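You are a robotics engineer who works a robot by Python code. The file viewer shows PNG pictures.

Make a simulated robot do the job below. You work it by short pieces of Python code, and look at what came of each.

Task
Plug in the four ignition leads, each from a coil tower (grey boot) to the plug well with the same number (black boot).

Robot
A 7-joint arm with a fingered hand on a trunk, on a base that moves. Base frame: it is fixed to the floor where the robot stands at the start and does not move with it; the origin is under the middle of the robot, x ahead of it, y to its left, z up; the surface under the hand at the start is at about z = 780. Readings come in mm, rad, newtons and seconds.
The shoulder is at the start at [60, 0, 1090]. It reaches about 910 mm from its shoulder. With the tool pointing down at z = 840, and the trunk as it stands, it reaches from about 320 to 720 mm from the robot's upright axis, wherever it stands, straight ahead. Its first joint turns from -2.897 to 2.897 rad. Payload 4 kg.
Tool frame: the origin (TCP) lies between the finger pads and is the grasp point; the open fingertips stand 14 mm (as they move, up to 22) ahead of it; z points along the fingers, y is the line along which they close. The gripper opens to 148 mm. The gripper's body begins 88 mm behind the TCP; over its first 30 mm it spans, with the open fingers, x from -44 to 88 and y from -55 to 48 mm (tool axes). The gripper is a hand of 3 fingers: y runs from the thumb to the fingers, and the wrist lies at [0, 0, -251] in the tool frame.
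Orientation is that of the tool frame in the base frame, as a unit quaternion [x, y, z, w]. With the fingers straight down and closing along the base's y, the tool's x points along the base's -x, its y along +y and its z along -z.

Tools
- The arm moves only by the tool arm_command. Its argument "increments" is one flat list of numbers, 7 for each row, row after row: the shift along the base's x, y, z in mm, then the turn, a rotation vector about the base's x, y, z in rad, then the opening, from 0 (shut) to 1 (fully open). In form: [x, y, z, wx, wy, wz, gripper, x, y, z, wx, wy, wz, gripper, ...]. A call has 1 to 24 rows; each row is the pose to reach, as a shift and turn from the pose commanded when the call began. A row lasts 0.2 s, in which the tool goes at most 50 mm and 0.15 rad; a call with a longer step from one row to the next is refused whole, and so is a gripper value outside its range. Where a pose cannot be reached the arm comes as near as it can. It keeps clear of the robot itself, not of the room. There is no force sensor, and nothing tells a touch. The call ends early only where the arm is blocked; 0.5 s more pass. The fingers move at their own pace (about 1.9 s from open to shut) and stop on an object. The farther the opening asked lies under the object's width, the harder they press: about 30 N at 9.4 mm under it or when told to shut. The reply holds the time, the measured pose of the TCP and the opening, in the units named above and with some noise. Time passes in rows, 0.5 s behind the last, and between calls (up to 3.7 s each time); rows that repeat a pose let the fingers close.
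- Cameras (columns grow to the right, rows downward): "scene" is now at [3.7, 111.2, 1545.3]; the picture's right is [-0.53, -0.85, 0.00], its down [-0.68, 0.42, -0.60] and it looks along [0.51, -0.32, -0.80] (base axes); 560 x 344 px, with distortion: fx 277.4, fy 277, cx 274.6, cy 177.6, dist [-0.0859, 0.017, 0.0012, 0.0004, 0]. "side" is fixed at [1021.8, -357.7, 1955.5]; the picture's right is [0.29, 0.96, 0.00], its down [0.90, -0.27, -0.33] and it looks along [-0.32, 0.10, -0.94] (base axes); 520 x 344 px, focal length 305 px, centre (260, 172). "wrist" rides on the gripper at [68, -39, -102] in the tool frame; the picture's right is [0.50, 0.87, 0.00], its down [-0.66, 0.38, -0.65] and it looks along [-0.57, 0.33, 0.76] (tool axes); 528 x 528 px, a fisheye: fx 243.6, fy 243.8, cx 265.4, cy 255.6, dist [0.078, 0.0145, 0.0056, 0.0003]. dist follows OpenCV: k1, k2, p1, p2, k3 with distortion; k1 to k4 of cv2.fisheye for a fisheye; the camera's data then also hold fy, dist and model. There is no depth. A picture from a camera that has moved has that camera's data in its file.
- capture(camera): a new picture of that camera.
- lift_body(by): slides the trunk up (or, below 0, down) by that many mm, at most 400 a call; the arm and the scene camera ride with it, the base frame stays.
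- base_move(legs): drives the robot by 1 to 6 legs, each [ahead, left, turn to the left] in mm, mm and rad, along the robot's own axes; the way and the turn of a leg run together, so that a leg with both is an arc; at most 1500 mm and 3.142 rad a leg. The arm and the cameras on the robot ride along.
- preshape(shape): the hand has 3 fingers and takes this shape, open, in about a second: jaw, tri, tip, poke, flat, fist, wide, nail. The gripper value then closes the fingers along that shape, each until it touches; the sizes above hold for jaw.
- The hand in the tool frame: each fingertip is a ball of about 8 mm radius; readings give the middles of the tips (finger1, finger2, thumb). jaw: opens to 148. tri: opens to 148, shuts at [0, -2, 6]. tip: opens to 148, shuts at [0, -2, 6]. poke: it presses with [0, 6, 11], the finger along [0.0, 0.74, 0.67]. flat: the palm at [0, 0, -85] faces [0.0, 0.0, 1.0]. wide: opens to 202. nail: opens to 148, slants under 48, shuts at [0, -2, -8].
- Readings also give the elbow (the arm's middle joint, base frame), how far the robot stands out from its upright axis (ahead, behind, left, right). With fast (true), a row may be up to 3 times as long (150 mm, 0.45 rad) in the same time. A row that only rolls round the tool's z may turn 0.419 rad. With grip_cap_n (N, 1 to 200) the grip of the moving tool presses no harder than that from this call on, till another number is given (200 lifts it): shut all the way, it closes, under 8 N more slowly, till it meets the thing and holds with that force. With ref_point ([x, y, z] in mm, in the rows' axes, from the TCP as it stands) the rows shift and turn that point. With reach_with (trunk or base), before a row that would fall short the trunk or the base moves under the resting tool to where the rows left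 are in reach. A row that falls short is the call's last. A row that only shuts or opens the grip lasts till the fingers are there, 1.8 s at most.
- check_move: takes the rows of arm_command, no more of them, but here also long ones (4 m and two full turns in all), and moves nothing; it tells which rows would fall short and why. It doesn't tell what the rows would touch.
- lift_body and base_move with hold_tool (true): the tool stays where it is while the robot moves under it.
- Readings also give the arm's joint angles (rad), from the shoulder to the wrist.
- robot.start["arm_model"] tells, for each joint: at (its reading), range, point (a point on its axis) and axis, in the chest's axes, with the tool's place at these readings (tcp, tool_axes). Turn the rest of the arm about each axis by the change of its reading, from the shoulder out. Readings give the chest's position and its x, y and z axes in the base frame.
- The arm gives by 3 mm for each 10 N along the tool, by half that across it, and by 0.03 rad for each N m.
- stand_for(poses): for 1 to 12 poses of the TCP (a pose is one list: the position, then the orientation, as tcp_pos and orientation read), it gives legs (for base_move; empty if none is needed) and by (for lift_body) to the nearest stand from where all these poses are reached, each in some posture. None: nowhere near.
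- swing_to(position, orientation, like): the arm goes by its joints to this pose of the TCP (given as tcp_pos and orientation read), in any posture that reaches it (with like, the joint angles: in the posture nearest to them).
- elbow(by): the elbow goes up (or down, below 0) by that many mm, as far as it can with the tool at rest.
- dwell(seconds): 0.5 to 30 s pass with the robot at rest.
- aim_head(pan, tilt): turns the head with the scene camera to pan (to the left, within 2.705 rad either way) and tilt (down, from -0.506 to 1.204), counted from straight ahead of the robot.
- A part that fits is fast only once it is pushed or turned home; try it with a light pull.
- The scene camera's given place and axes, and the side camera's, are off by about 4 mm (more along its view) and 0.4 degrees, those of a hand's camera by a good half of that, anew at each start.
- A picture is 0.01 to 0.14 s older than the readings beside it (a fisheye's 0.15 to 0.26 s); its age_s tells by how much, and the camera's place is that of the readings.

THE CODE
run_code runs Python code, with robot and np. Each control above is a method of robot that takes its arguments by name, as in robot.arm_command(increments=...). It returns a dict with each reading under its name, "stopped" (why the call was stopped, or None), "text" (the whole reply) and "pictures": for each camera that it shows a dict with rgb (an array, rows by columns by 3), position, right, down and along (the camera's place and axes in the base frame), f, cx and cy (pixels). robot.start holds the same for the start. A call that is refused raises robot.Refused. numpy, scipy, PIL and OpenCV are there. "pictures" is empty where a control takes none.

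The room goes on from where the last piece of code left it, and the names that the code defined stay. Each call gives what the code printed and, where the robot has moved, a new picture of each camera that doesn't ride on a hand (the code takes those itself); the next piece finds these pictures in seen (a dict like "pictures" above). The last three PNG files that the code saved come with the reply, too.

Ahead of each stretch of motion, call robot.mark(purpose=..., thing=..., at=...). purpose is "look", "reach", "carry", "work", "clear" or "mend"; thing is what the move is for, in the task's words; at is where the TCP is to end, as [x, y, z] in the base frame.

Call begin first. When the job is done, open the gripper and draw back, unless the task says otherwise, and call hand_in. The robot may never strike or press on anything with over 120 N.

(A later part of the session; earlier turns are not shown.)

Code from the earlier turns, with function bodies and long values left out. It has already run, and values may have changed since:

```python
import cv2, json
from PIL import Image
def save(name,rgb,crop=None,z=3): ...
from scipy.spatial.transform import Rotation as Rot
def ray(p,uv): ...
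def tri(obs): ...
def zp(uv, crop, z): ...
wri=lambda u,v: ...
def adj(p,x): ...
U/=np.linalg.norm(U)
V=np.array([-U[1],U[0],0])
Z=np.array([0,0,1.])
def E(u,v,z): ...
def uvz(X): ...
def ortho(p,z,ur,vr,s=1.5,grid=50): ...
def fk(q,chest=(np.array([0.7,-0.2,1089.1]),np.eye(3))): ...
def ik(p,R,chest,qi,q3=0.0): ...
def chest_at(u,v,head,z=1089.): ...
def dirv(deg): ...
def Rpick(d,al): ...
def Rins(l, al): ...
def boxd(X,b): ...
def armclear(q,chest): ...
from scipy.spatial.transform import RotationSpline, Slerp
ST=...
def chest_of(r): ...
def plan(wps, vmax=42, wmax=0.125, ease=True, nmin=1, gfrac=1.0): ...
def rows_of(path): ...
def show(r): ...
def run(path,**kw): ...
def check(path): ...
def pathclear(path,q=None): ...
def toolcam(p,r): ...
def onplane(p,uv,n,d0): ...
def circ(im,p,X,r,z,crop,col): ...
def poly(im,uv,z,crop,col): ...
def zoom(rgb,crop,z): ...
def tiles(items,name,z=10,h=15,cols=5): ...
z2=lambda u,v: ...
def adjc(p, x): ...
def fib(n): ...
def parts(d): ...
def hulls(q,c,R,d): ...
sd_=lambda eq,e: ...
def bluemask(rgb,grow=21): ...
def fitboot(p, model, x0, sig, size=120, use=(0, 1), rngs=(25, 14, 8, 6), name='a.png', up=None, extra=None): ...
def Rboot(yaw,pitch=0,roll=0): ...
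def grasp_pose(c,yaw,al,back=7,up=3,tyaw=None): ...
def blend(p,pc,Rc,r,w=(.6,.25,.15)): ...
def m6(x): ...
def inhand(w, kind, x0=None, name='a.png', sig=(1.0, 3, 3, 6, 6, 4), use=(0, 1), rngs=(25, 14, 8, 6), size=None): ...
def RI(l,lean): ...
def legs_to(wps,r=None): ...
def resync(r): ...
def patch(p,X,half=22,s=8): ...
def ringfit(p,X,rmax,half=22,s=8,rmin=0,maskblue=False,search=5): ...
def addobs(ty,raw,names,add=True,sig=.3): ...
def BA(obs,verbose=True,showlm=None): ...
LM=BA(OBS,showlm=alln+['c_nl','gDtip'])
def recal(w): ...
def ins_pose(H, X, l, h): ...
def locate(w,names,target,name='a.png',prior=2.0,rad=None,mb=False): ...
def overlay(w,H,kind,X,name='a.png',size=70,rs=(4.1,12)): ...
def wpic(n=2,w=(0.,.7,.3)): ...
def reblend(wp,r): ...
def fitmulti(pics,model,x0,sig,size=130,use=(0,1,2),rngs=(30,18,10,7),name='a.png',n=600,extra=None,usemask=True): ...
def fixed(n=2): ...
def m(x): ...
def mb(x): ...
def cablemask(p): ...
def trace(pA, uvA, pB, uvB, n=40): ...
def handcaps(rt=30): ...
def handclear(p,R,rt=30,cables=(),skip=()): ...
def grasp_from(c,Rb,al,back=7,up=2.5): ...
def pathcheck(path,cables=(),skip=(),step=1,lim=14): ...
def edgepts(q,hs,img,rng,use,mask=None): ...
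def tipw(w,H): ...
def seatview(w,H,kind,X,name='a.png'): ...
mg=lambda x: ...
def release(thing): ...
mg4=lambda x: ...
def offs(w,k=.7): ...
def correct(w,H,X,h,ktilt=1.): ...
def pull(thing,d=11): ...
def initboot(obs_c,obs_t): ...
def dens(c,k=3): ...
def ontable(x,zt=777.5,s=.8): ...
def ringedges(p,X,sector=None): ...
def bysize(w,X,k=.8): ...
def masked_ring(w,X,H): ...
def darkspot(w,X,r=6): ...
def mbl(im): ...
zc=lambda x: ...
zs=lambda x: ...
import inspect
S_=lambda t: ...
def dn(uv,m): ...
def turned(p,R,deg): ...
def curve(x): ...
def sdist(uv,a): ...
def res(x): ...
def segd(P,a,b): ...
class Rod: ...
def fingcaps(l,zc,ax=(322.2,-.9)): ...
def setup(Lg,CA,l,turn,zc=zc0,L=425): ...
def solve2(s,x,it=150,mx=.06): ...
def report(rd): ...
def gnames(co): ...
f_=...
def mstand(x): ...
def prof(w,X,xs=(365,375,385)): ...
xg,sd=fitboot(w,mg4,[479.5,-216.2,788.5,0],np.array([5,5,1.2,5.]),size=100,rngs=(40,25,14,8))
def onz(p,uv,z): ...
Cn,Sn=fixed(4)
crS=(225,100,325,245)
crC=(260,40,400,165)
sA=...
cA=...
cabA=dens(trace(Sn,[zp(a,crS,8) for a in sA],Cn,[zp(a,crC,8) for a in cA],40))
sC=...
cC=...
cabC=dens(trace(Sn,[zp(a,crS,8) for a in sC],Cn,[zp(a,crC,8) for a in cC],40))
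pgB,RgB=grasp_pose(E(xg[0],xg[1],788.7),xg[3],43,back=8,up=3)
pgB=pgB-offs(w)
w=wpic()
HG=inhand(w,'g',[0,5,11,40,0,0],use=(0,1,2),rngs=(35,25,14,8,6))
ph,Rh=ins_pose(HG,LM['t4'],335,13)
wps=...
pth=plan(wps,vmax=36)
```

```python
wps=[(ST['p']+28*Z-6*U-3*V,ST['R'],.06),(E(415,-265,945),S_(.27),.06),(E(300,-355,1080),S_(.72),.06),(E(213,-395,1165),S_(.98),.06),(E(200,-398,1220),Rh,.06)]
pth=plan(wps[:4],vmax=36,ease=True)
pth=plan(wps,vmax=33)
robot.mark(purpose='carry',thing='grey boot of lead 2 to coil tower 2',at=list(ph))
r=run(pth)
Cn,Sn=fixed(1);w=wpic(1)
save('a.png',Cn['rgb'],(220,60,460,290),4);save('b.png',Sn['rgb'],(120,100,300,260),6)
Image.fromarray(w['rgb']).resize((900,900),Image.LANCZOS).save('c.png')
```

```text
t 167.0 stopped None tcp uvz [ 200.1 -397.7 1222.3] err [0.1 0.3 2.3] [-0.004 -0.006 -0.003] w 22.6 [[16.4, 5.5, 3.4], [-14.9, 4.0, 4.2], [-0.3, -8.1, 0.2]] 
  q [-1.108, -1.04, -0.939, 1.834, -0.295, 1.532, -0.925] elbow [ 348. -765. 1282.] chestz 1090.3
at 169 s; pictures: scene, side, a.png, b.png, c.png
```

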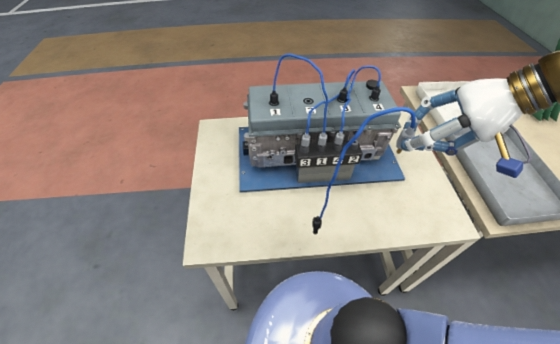

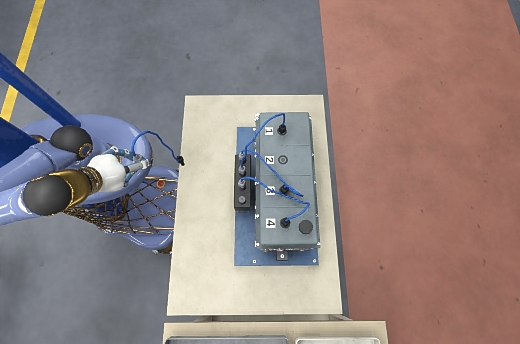

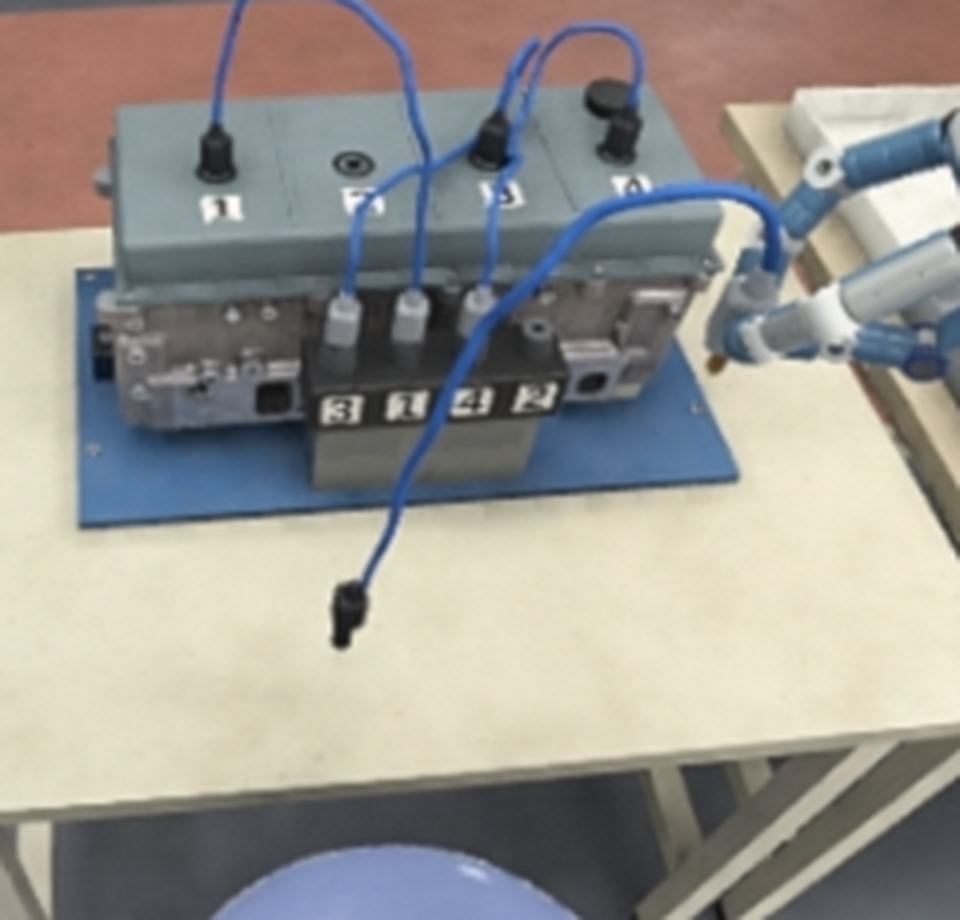

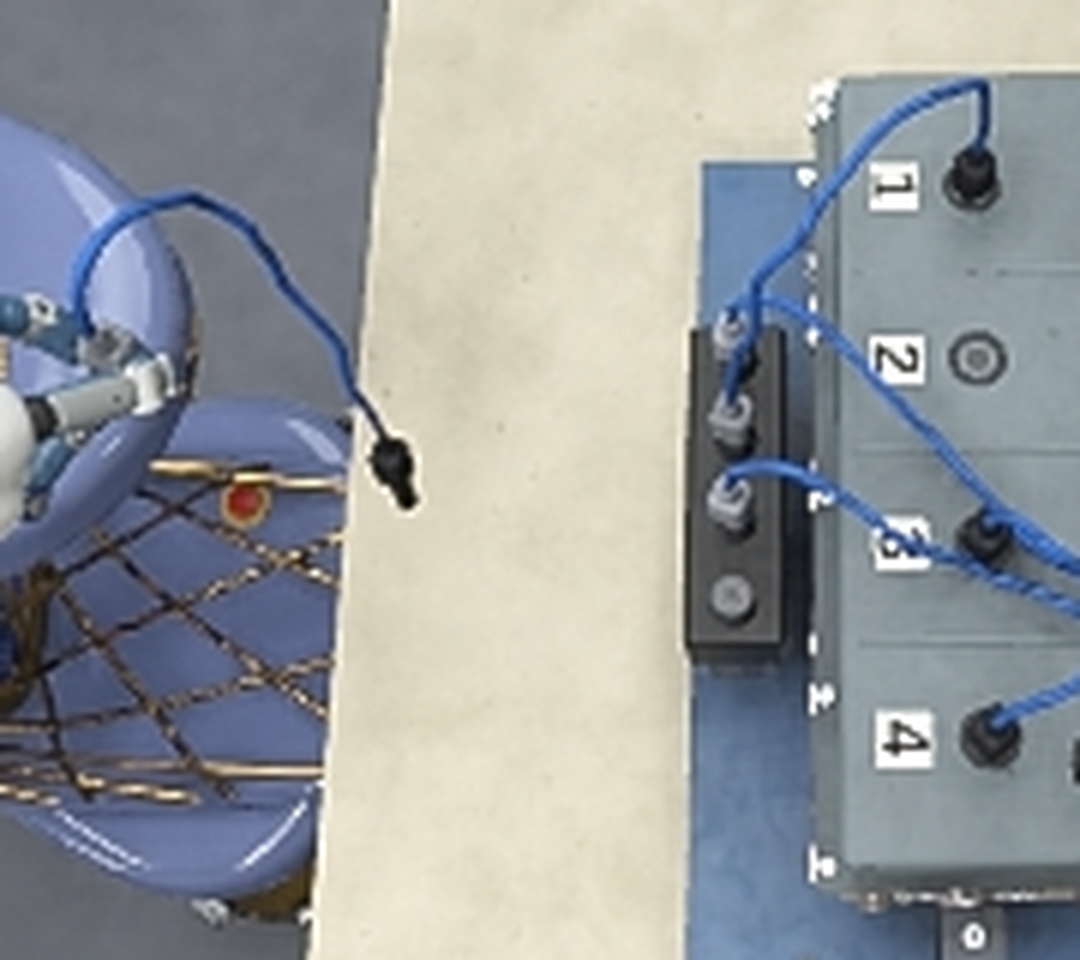

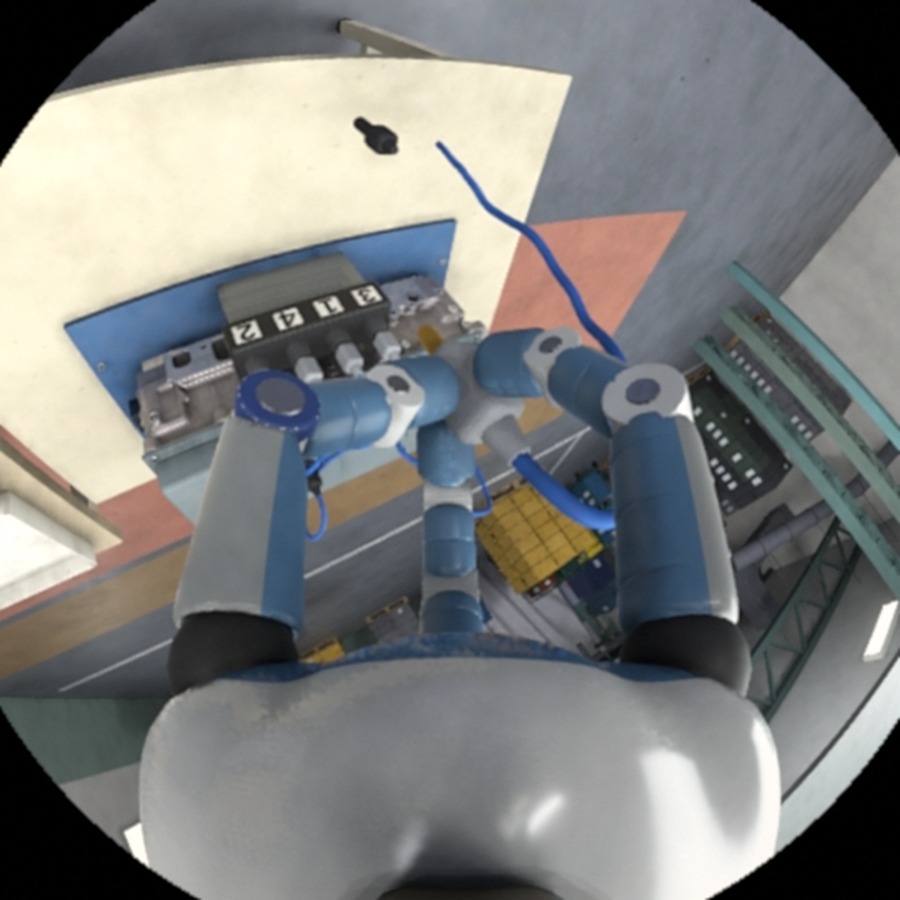

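```python
def blob(p,uv0,rad=22):
    im=p['rgb'].astype(float);x0,y0=int(uv0[0]-rad),int(uv0[1]-rad);sub=im[y0:y0+2*rad,x0:x0+2*rad]
    m=(sub.max(2)<62).astype(np.uint8);n,lab,st,cen=cv2.connectedComponentsWithStats(m)
    if n<2:return None
    k=1+np.argmax(st[1:,4]);return cen[k]+[x0,y0]
out=[]
for i in range(4):
    Cn,Sn=fixed(1);a,b=blob(Cn,(312,222),30),blob(Sn,(187,176),16)
    rr_=robot.capture(camera='side')
    if a is not None and b is not None:
        X_,e=tri([(Cn,a),(Sn,b)]);print(rr_.get('clock'),a.round(1),b.round(1),uvz(X_).round(0),e)
w=wpic(1)
Image.fromarray(w['rgb']).resize((900,900),Image.LANCZOS).save('c.png');save('a.png',Cn['rgb'],(220,60,460,290),4)
```

```text
None [316.3 222. ] [186.7 162.3] [  78. -356.  885.] [7.8, 7.8]
None [312.6 221.4] [184.5 164.8] [  77. -359.  881.] [3.0, 3.0]
None [310.8 221.2] [183.1 167.8] [  80. -360.  875.] [11.1, 11.1]
None [311.6 221.1] [181.6 170.3] [  86. -363.  875.] [15.8, 15.8]
at 178 s; pictures: c.png, a.png
```

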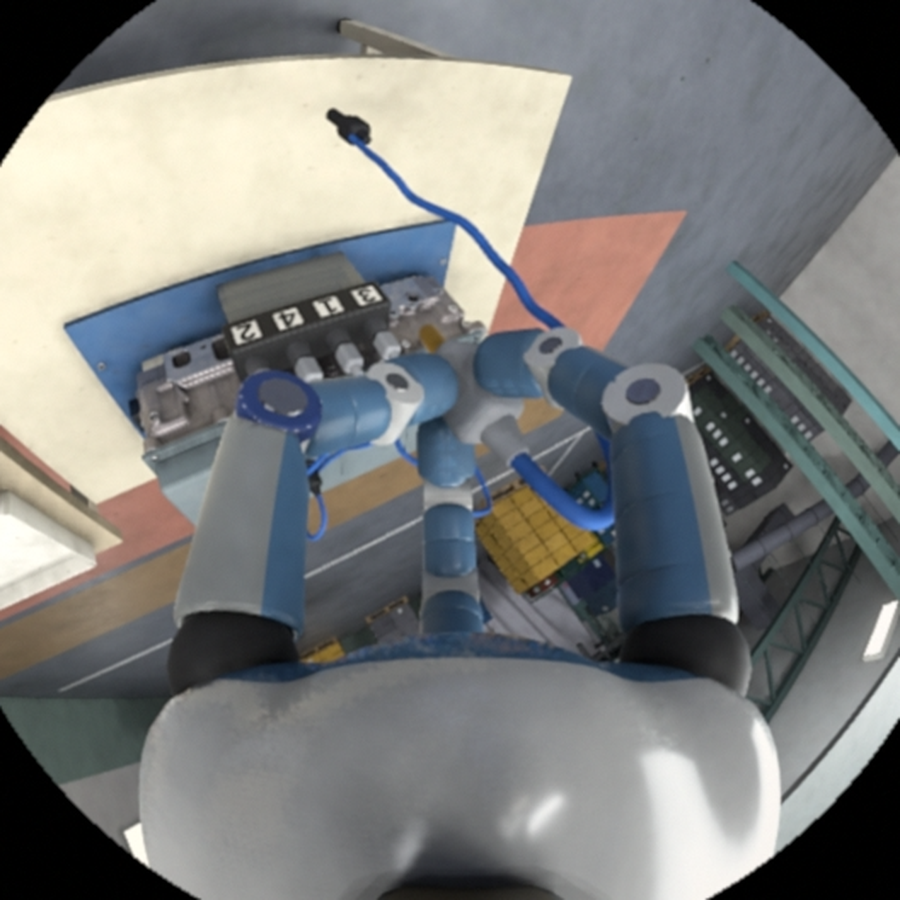

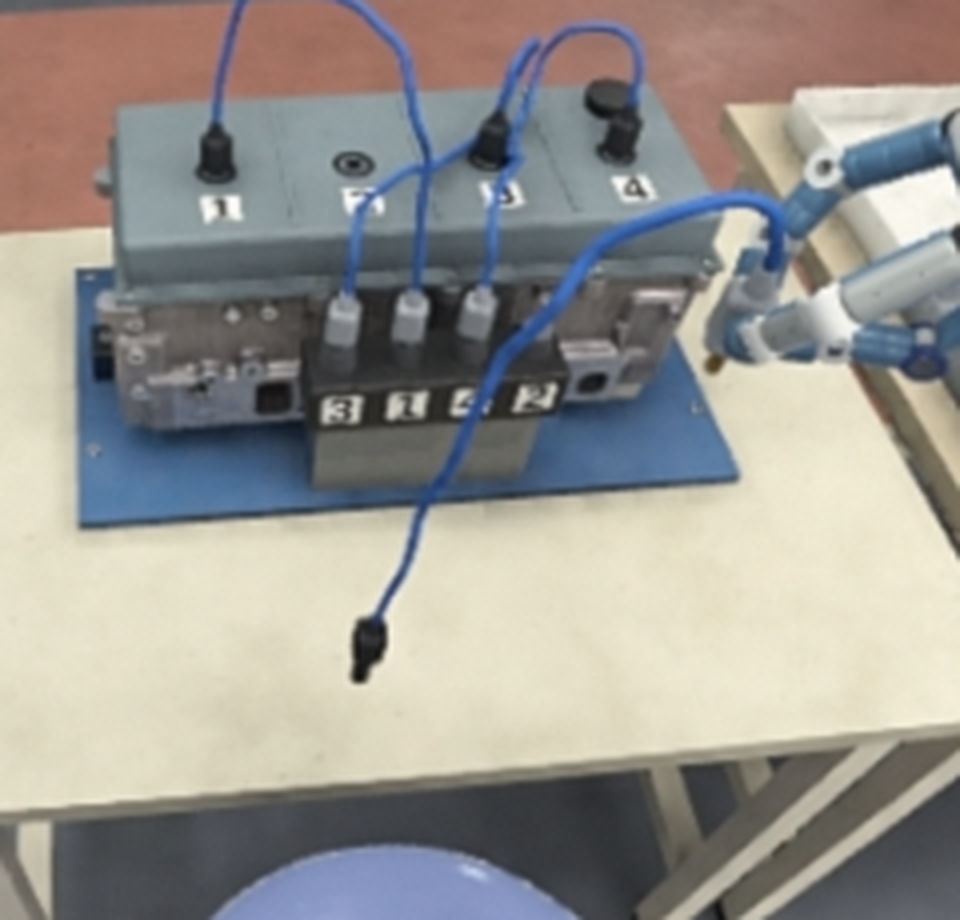

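```python
w=wpic(1)
HG1=inhand(w,'g',HG['x'],sig=(.7,3,3,6,6,4),use=(0,1,2),rngs=(30,20,12,8,6),name='b.png')
ph,Rh=ins_pose(HG1,LM['t4'],335,13)
wps=[(E(203,-378,1168),ST['R'],.06),(E(211,-310,1100),Rh,.06),(E(228,-205,1040),Rh,.06),(ph+14*Z-8*V,Rh,.06),(ph,Rh,.06)]
pth=plan(wps,vmax=27)
print(uvz(ph).round(1),len(pth),[handclear(p,R,17,(cabA,cabC)) for p,R,g_ in pth[-4:]])
robot.mark(purpose='carry',thing='grey boot of lead 2 to coil tower 2',at=list(ph))
r=run(pth)
w=wpic(2)
HG2=inhand(w,'g',HG1['x'],sig=(.7,3,3,6,6,4),use=(0,1,2),rngs=(30,20,12,8,6),name='a.png')
Image.fromarray(w['rgb']).resize((1056,1056),Image.LANCZOS).save('c.png')
```

```text
in hand [-0.03  5.81 11.92 37.58 -0.85  0.66] sd [0.4  0.35 0.68 0.83 0.55 2.4 ] tip [  0.47 -14.74  38.63]
[ 241.1 -144.9 1003. ] 15 [{}, {}, {'t3': (29, 'f1')}, {'eng': (28, 'f2'), 'cover': (28, 'f2'), 't3': (26, 'f1'), 't4': (29, 'th')}]
t 181.1 stopped None tcp uvz [ 241.6 -143.5 1004.4] err [0.5 1.4 1.4] [-0.002  0.002  0.002] w 21.1 [[16.4, 5.5, 3.4], [-15.5, 4.0, 2.7], [-0.1, -9.2, 2.0]] 
  q [-1.868, -1.251, -1.635, 1.4, -0.668, 1.236, -1.133] elbow [ 378. -535. 1194.] chestz 1089.3
in hand [ 0.1   5.78 11.62 36.53 -2.14  1.09] sd [0.34 0.3  0.59 0.73 0.53 1.94] tip [  1.36 -14.26  38.69]
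at 181 s; pictures: scene, side, b.png, a.png, c.png
```

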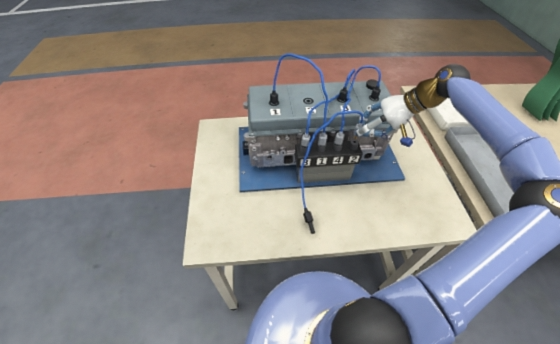

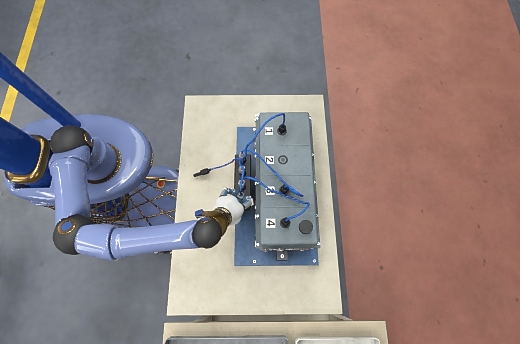

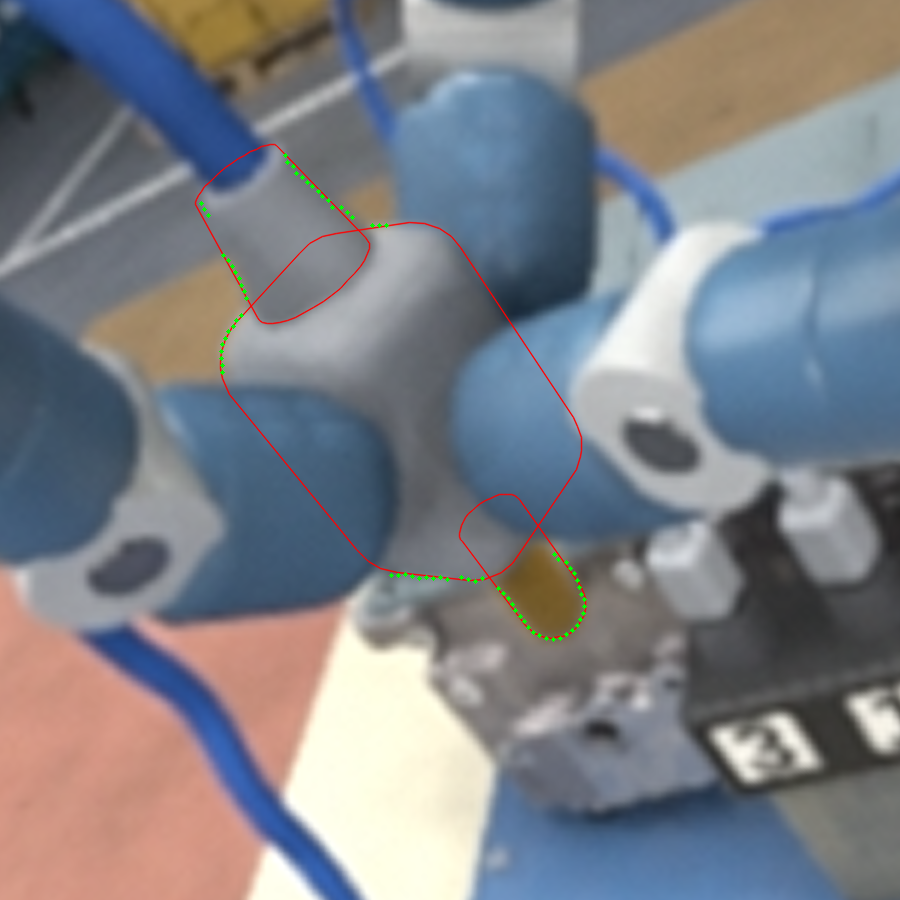

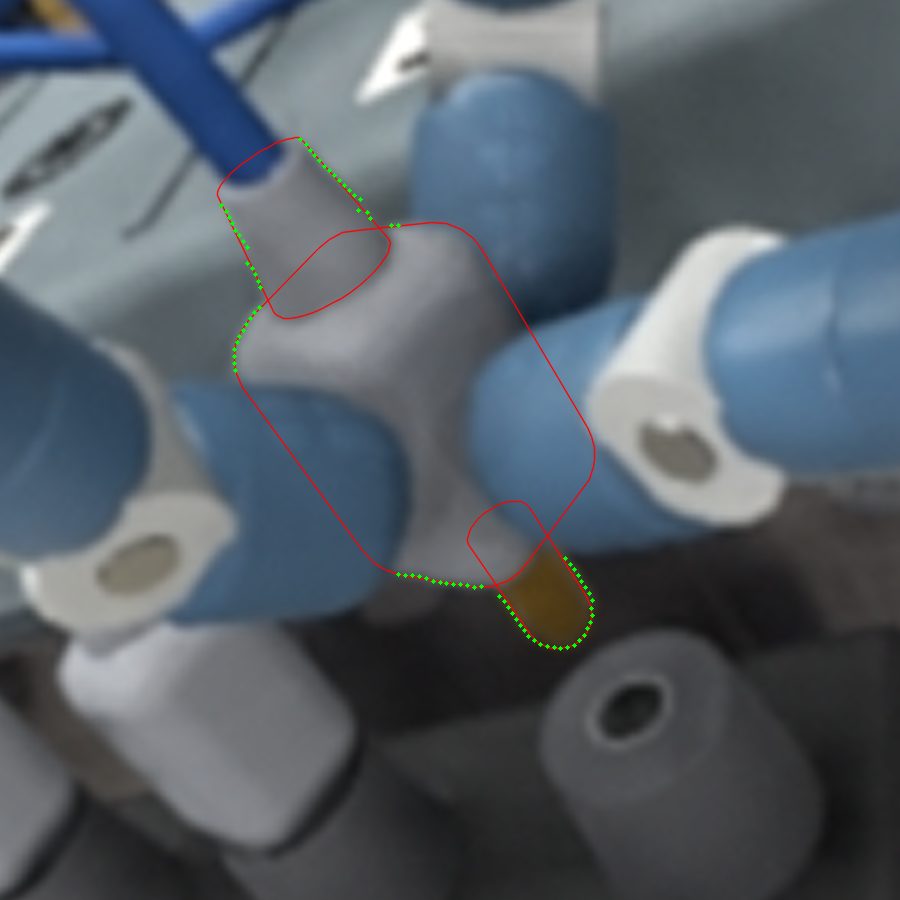

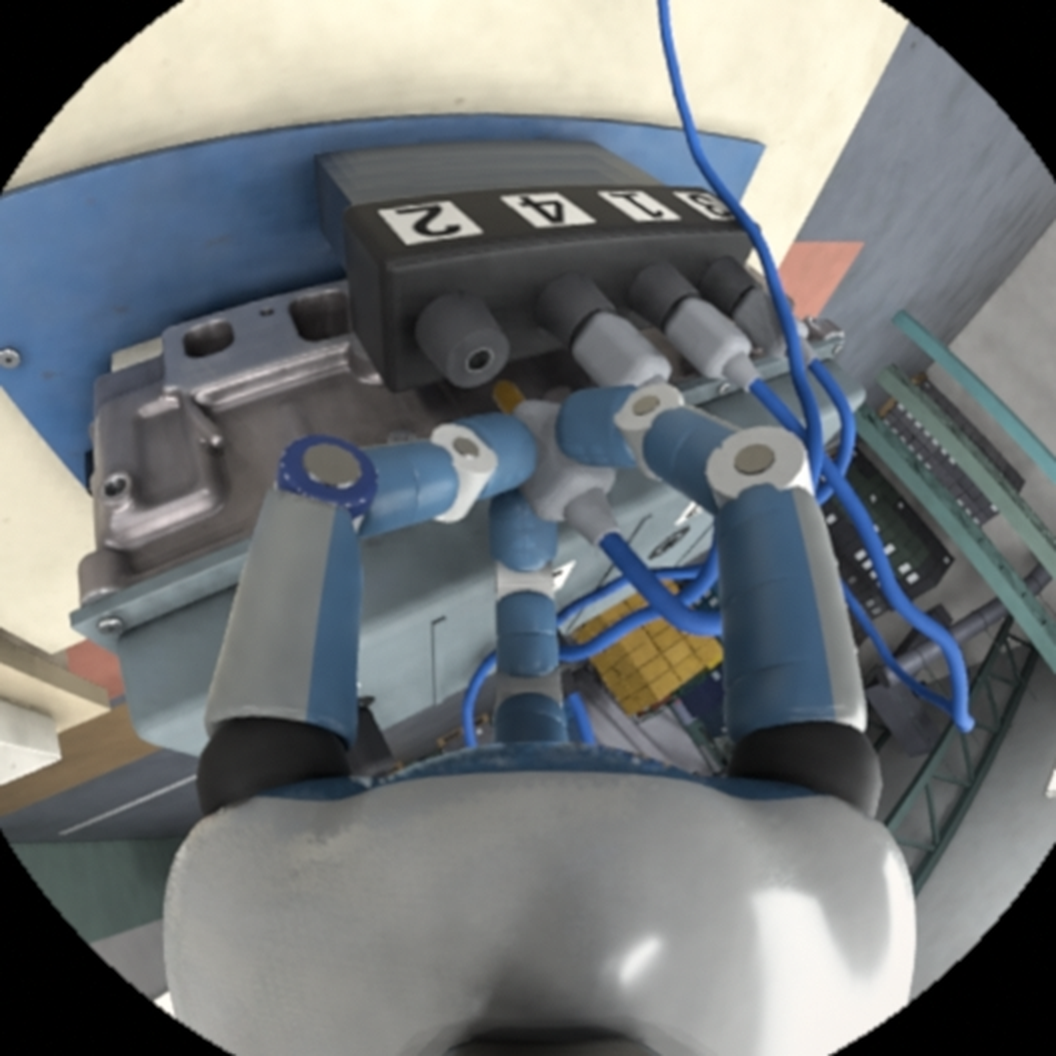

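```python
w=wpic(2)
HG2=inhand(w,'g',HG2['x'],sig=(.7,2,2,3,3,4),use=(0,1,2),rngs=(14,8,6),name='b.png')
Xd=darkspot(w,LM['t4']);print(uvz(Xd).round(2),uvz(LM['t4']).round(2))
Xt,obs=locate(w,['t4'],'t4',name='c.png',rad=6.5)
overlay(w,HG2,'g',Xd,rs=(4.1,12))
```

```text
in hand [ 0.15  5.71 11.51 36.67 -2.14  1.18] sd [0.33 0.29 0.57 0.7  0.5  1.93] tip [  1.41 -14.41  38.52]
spot [-0.41 -1.47] dia 7.6
[ 230.02 -138.35  950.36] [ 230.43 -139.82  950.36]
t4 [-0.49  1.49] 0.07; 
shift [-0.03  0.76  0.75] [0.44 1.45 1.32] res [-0. -0.]
hole-tip [ -0.6    1.83 -14.63] axis [-0.024 -0.016 -1.   ]
at 181 s; pictures: b.png, c.png, a.png
```

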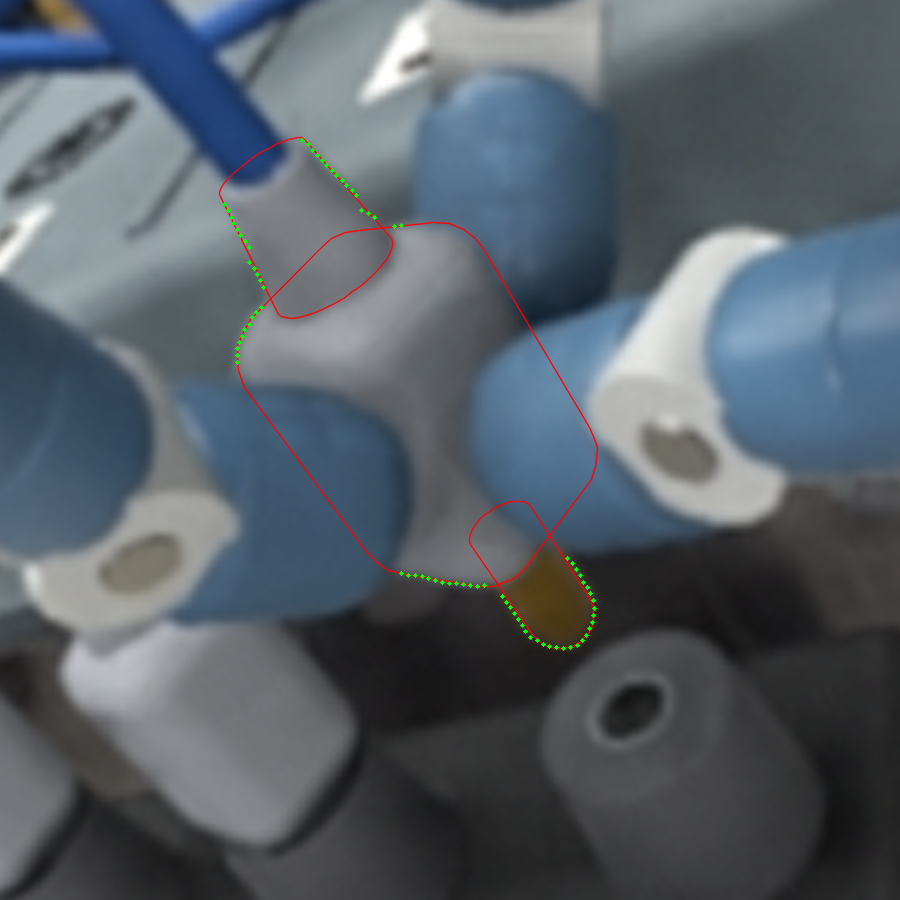

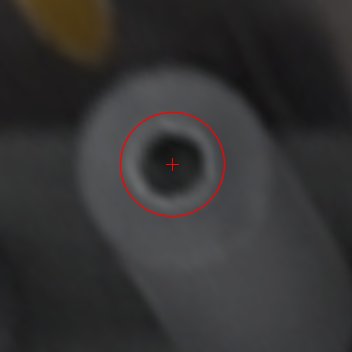

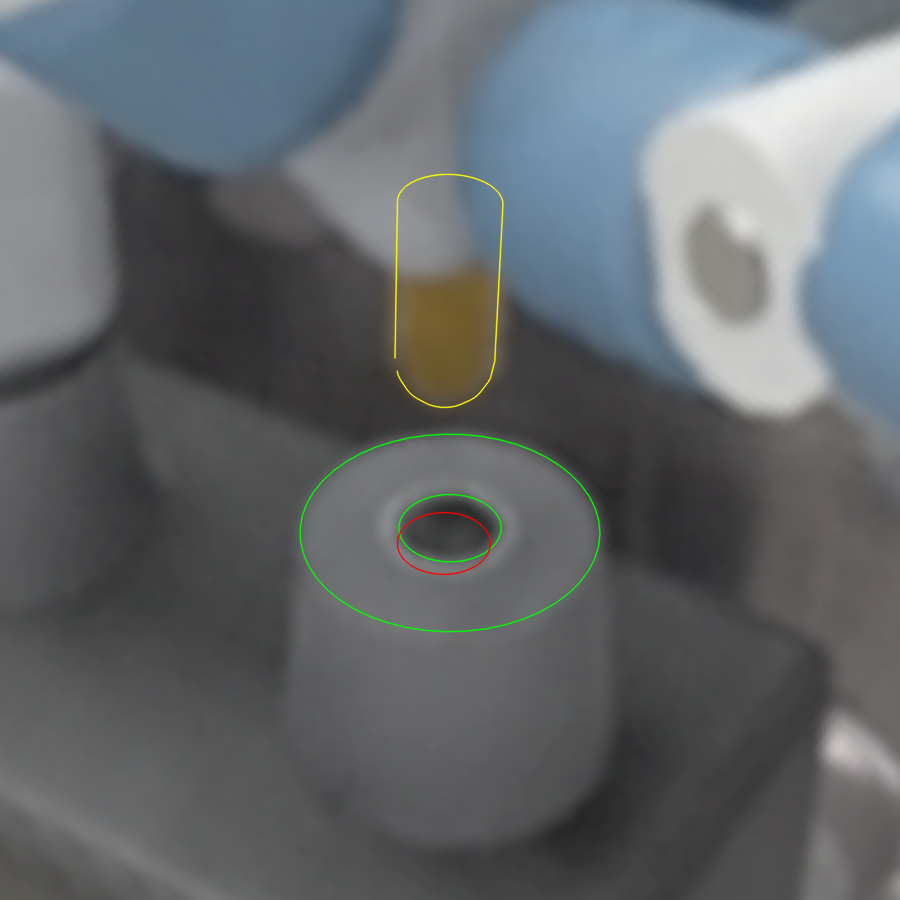

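```python
Xw=Xt*.7+Xd*.3
p1,R1=correct(w,HG2,Xw,2.5,.85)
robot.mark(purpose='carry',thing='grey boot of lead 2 to coil tower 2',at=list(p1))
r=run(plan([(p1,R1,.06)],vmax=14))
w=wpic(2)
HG3=inhand(w,'g',HG2['x'],sig=(.5,1.5,1.5,2,2,3),use=(0,1,2),rngs=(12,8,6),name='b.png')
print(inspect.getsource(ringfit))
Xt2,f_,im_=ringfit(w,Xw,12.5,s=8,search=3,maskblue=True);print(uvz(Xt2).round(2),f_)
overlay(w,HG3,'g',Xw,rs=(4.1,12),size=55)
```

```text
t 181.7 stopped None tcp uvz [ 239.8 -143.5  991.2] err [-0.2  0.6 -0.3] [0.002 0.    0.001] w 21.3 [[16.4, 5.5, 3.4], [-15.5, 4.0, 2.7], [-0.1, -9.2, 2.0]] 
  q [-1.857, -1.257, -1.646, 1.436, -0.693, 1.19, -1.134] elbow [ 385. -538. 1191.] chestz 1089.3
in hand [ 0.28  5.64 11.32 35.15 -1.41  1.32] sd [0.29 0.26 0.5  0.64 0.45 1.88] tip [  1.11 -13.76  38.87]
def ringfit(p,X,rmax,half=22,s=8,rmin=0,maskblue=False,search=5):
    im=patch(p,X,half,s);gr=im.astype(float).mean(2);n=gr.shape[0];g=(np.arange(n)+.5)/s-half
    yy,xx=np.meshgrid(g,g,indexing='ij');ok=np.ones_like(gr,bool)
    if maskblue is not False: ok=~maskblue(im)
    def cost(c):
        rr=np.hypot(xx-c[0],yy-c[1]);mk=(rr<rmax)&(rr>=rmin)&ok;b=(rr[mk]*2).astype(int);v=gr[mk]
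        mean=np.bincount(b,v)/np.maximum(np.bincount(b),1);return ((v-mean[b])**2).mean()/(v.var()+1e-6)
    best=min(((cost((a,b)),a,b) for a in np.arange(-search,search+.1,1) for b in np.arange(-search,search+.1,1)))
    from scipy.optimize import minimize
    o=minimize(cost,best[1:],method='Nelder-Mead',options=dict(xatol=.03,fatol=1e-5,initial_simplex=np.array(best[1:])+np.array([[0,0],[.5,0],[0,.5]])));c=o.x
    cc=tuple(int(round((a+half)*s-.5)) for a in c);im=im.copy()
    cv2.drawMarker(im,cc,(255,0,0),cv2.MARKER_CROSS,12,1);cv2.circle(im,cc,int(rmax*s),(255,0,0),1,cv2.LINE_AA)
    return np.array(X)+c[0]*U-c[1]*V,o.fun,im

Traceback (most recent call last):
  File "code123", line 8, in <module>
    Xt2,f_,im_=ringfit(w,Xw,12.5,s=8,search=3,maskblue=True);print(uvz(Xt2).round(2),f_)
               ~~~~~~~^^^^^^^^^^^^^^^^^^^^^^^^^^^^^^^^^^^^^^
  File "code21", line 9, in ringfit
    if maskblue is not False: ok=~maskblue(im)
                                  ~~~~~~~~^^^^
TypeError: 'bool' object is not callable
at 182 s; pictures: scene, side, b.png
```

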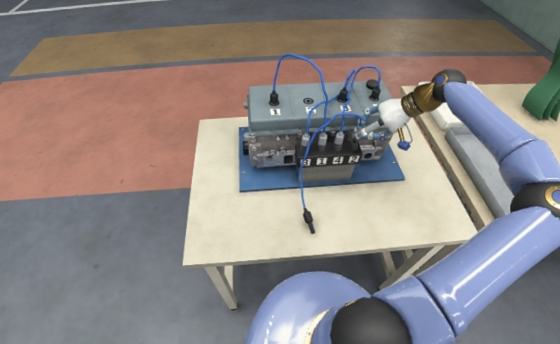

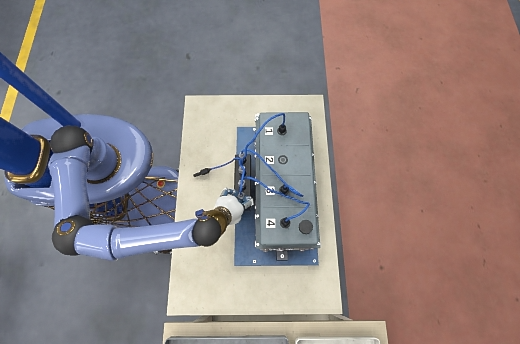

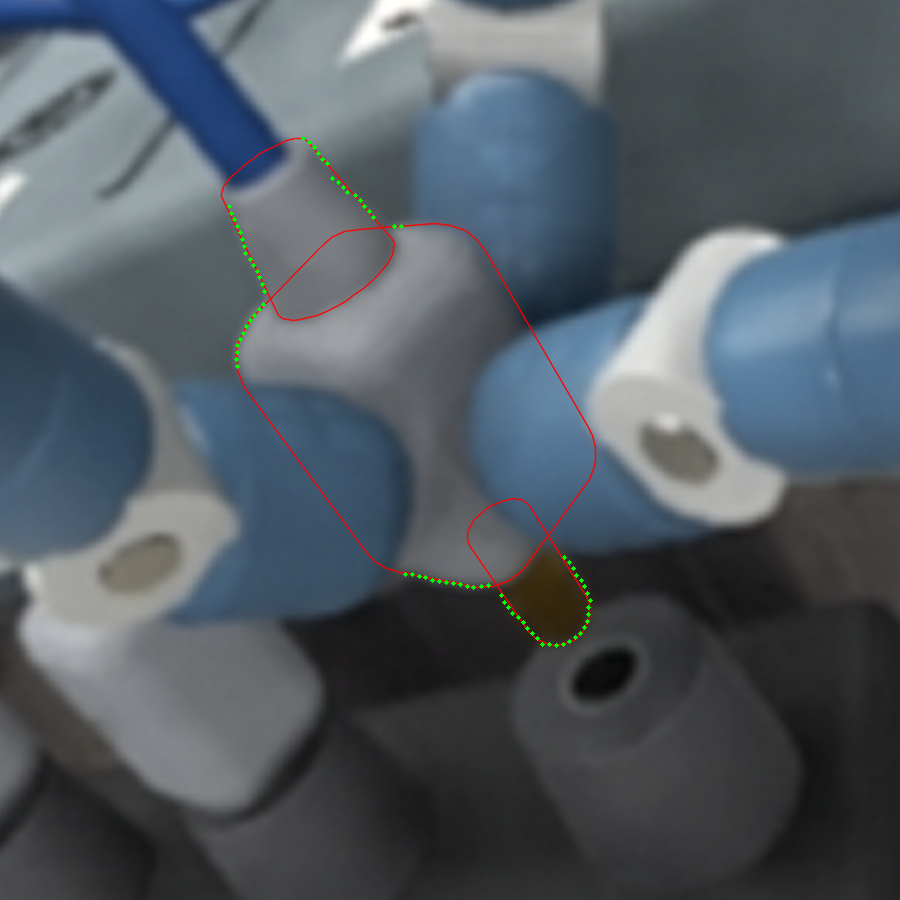

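```python
rr_=robot.capture(camera='wrist');print(rr_['text'][:600],{k:v for k,v in rr_['pictures']['wrist'].items() if k!='rgb'})
w=wpic(2)
HG3=inhand(w,'g',HG2['x'],sig=(.5,1.5,1.5,2,2,3),use=(0,1,2),rngs=(12,8,6),name='b.png')
Xd=darkspot(w,Xw);print(uvz(Xd).round(2))
overlay(w,HG3,'g',Xw,rs=(4.1,12),size=55)
```

```text
taken {'position': array([ 792.6, -460.4, 1047.4]), 'right': array([-0.8627,  0.0701,  0.5008]), 'down': array([0.4823, 0.4113, 0.7734]), 'along': array([-0.1517,  0.9088, -0.3886]), 'f': 243.6, 'cx': 265.4, 'cy': 255.6, 'fy': 243.8, 'dist': array([0.078 , 0.0145, 0.0056, 0.0003]), 'model': 'fisheye', 'age_s': 0.226}
in hand [ 0.35  5.49 11.11 35.15 -1.13  0.98] sd [0.29 0.26 0.49 0.64 0.44 1.86] tip [  1.01 -13.91  38.66]
spot [-4.   -5.48] dia 9.4
[ 226.28 -133.37  950.88]
hole-tip [ 0.94 -0.29 -1.14] axis [-0.021  0.028 -0.999]
at 182 s; pictures: b.png, a.png
```

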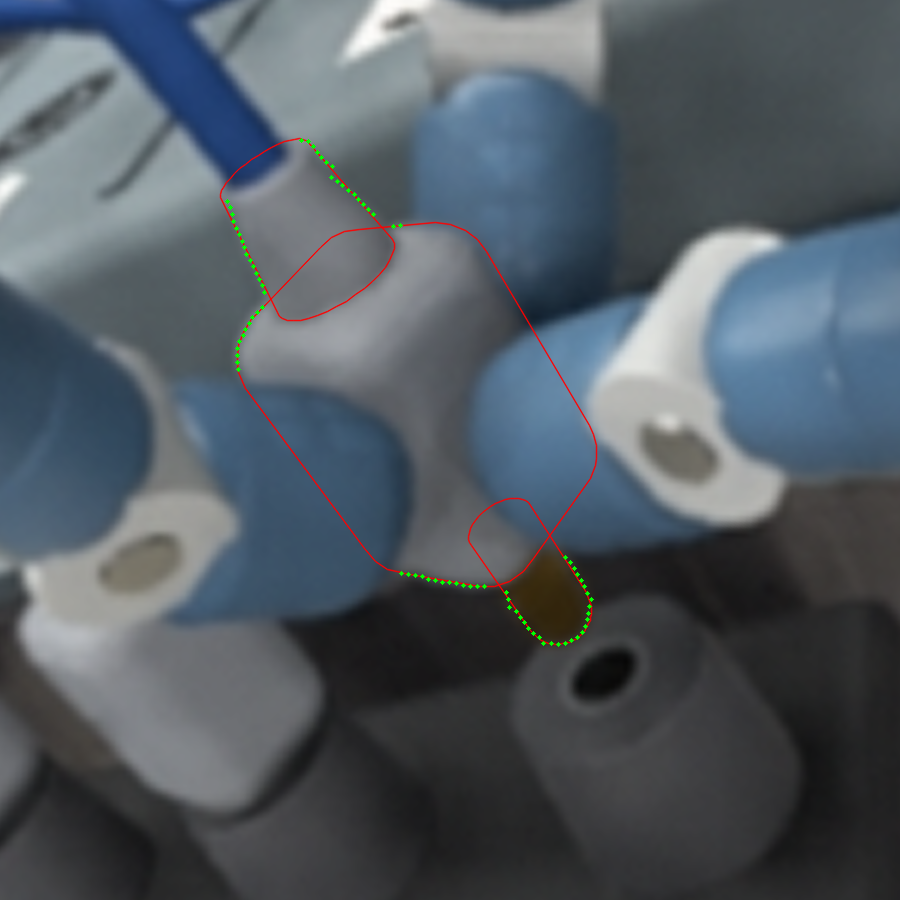

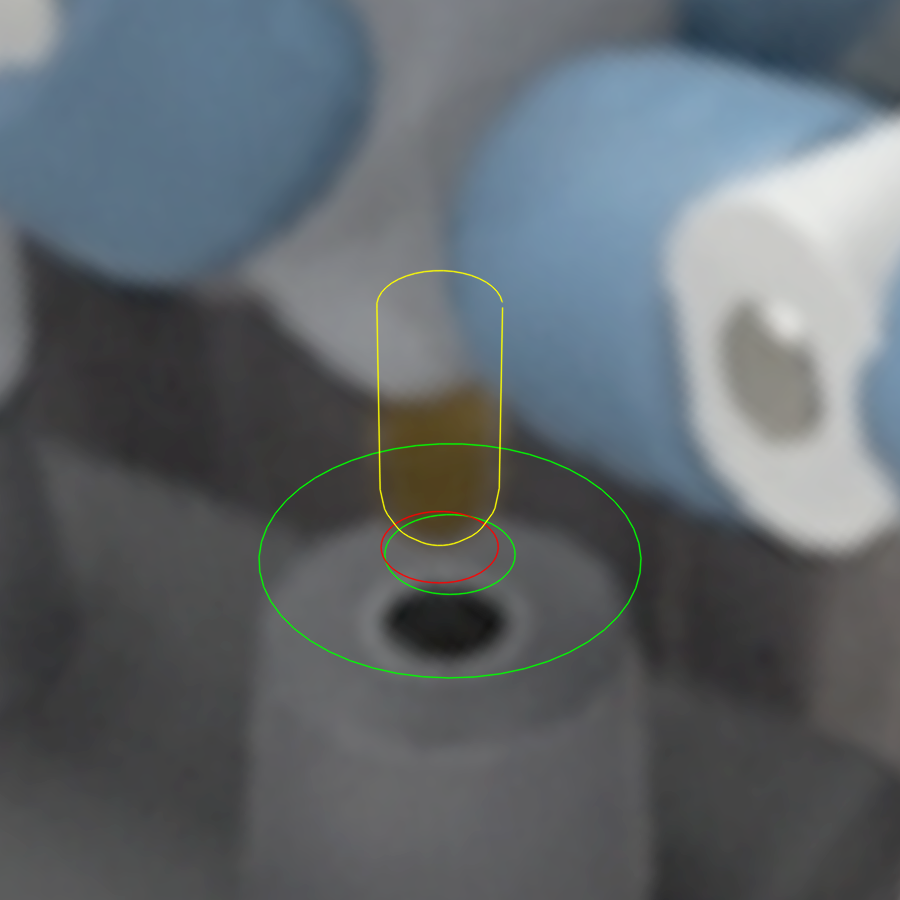

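```python
r=robot.dwell(seconds=0.5);show(r)
w=wpic(2)
HG3=inhand(w,'g',HG2['x'],sig=(.5,1.5,1.5,2,2,3),use=(0,1,2),rngs=(12,8,6),name='b.png')
overlay(w,HG3,'g',Xw,rs=(4.1,12),size=55)
```

```text
t 182.2 stopped None tcp uvz [ 239.6 -143.7  991.5] err [-0.4  0.4 -0. ] [0.002 0.    0.001] w 21.3 [[16.4, 5.5, 3.4], [-15.5, 4.0, 2.7], [-0.1, -9.2, 2.0]] 
  q [-1.857, -1.257, -1.646, 1.436, -0.693, 1.192, -1.133] elbow [ 385. -538. 1191.] chestz 1089.3
in hand [ 0.11  5.82 11.76 36.01 -1.82  1.85] sd [0.29 0.26 0.52 0.66 0.45 1.89] tip [  1.18 -13.98  39.01]
hole-tip [ 1.33 -0.08 -1.08] axis [-0.012  0.011 -1.   ]
at 182 s; pictures: scene, side, b.png, a.png
```

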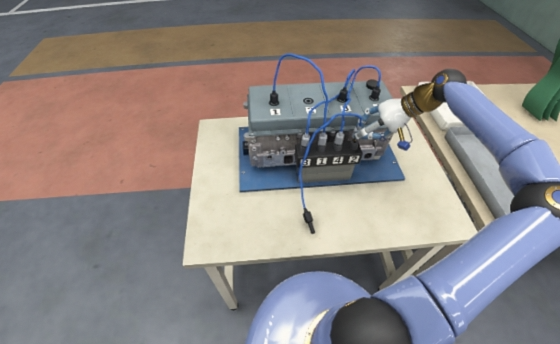

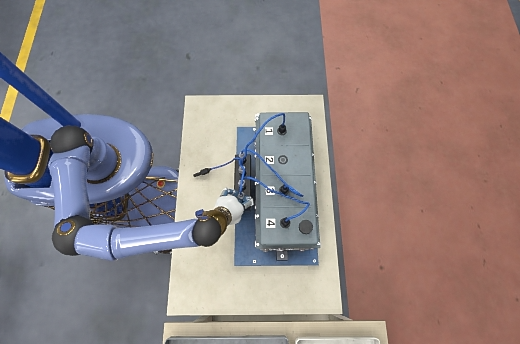

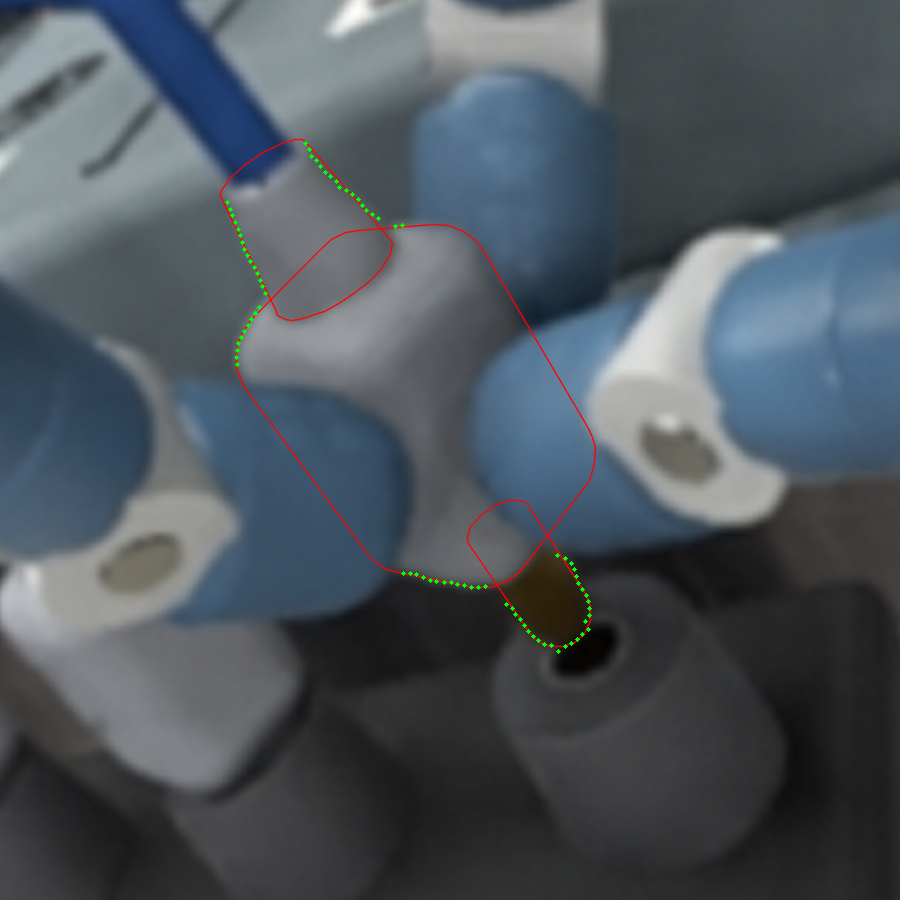

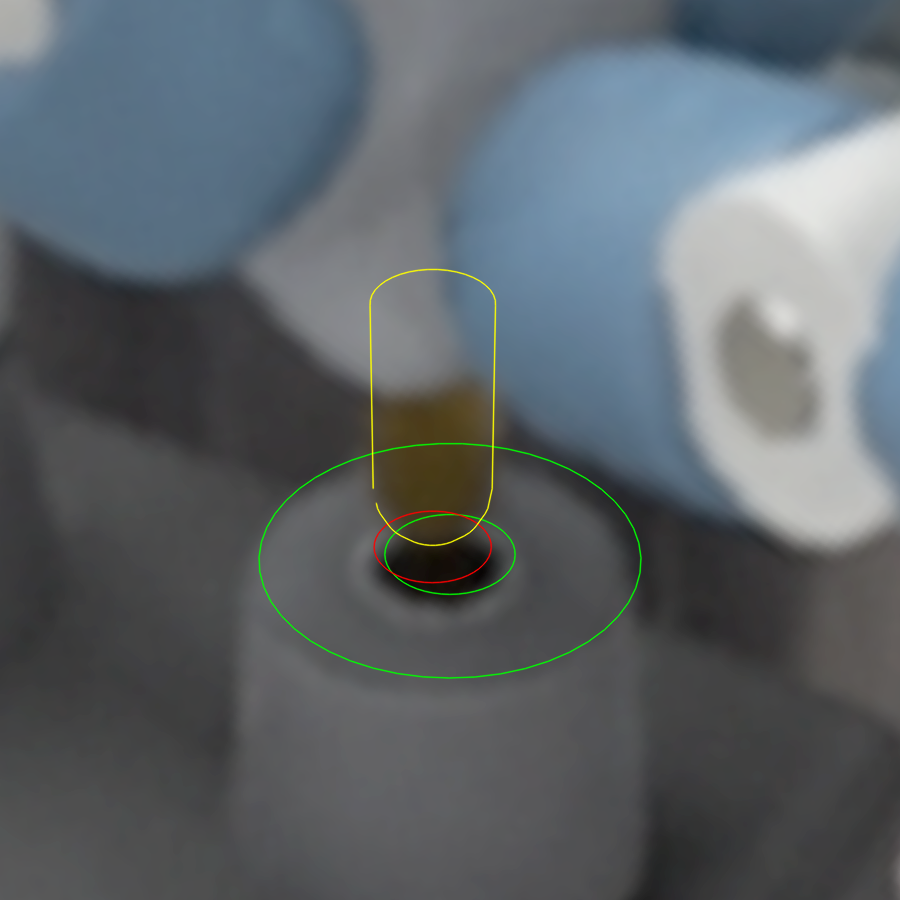

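```python
p2=ST['p']+0.3*U-0.1*V
robot.mark(purpose='work',thing='grey boot of lead 2 into coil tower 2',at=list(p2-20*Z))
r=run([(p2-k*Z,ST['R'],.06) for k in(3,7,9.5)])
w=wpic(2)
HG4=inhand(w,'g',HG3['x'],sig=(.5,1.5,1.5,2,2,3),use=(0,2),rngs=(12,8,6),name='b.png')
overlay(w,HG3,'g',Xw-0.9*U-.5*V-1*Z,rs=(4.1,12),size=55)
```

```text
t 183.2 stopped None tcp uvz [ 241.7 -143.9  987. ] err [1.4 0.3 5. ] [0.006 0.004 0.002] w 21.3 [[16.4, 5.5, 3.4], [-14.7, 4.8, 2.1], [-0.1, -9.2, 2.0]] 
  q [-1.855, -1.25, -1.676, 1.442, -0.67, 1.168, -1.157] elbow [ 381. -541. 1195.] chestz 1091.9
in hand [ 0.02  6.13 11.33 36.05 -2.39  2.69] sd [0.32 0.4  0.7  1.57 0.9  1.86] tip [  1.43 -13.69  38.56]
hole-tip [-0.95 -0.32  2.56] axis [-0.016  0.014 -1.   ]
at 183 s; pictures: scene, side, b.png, a.png
```

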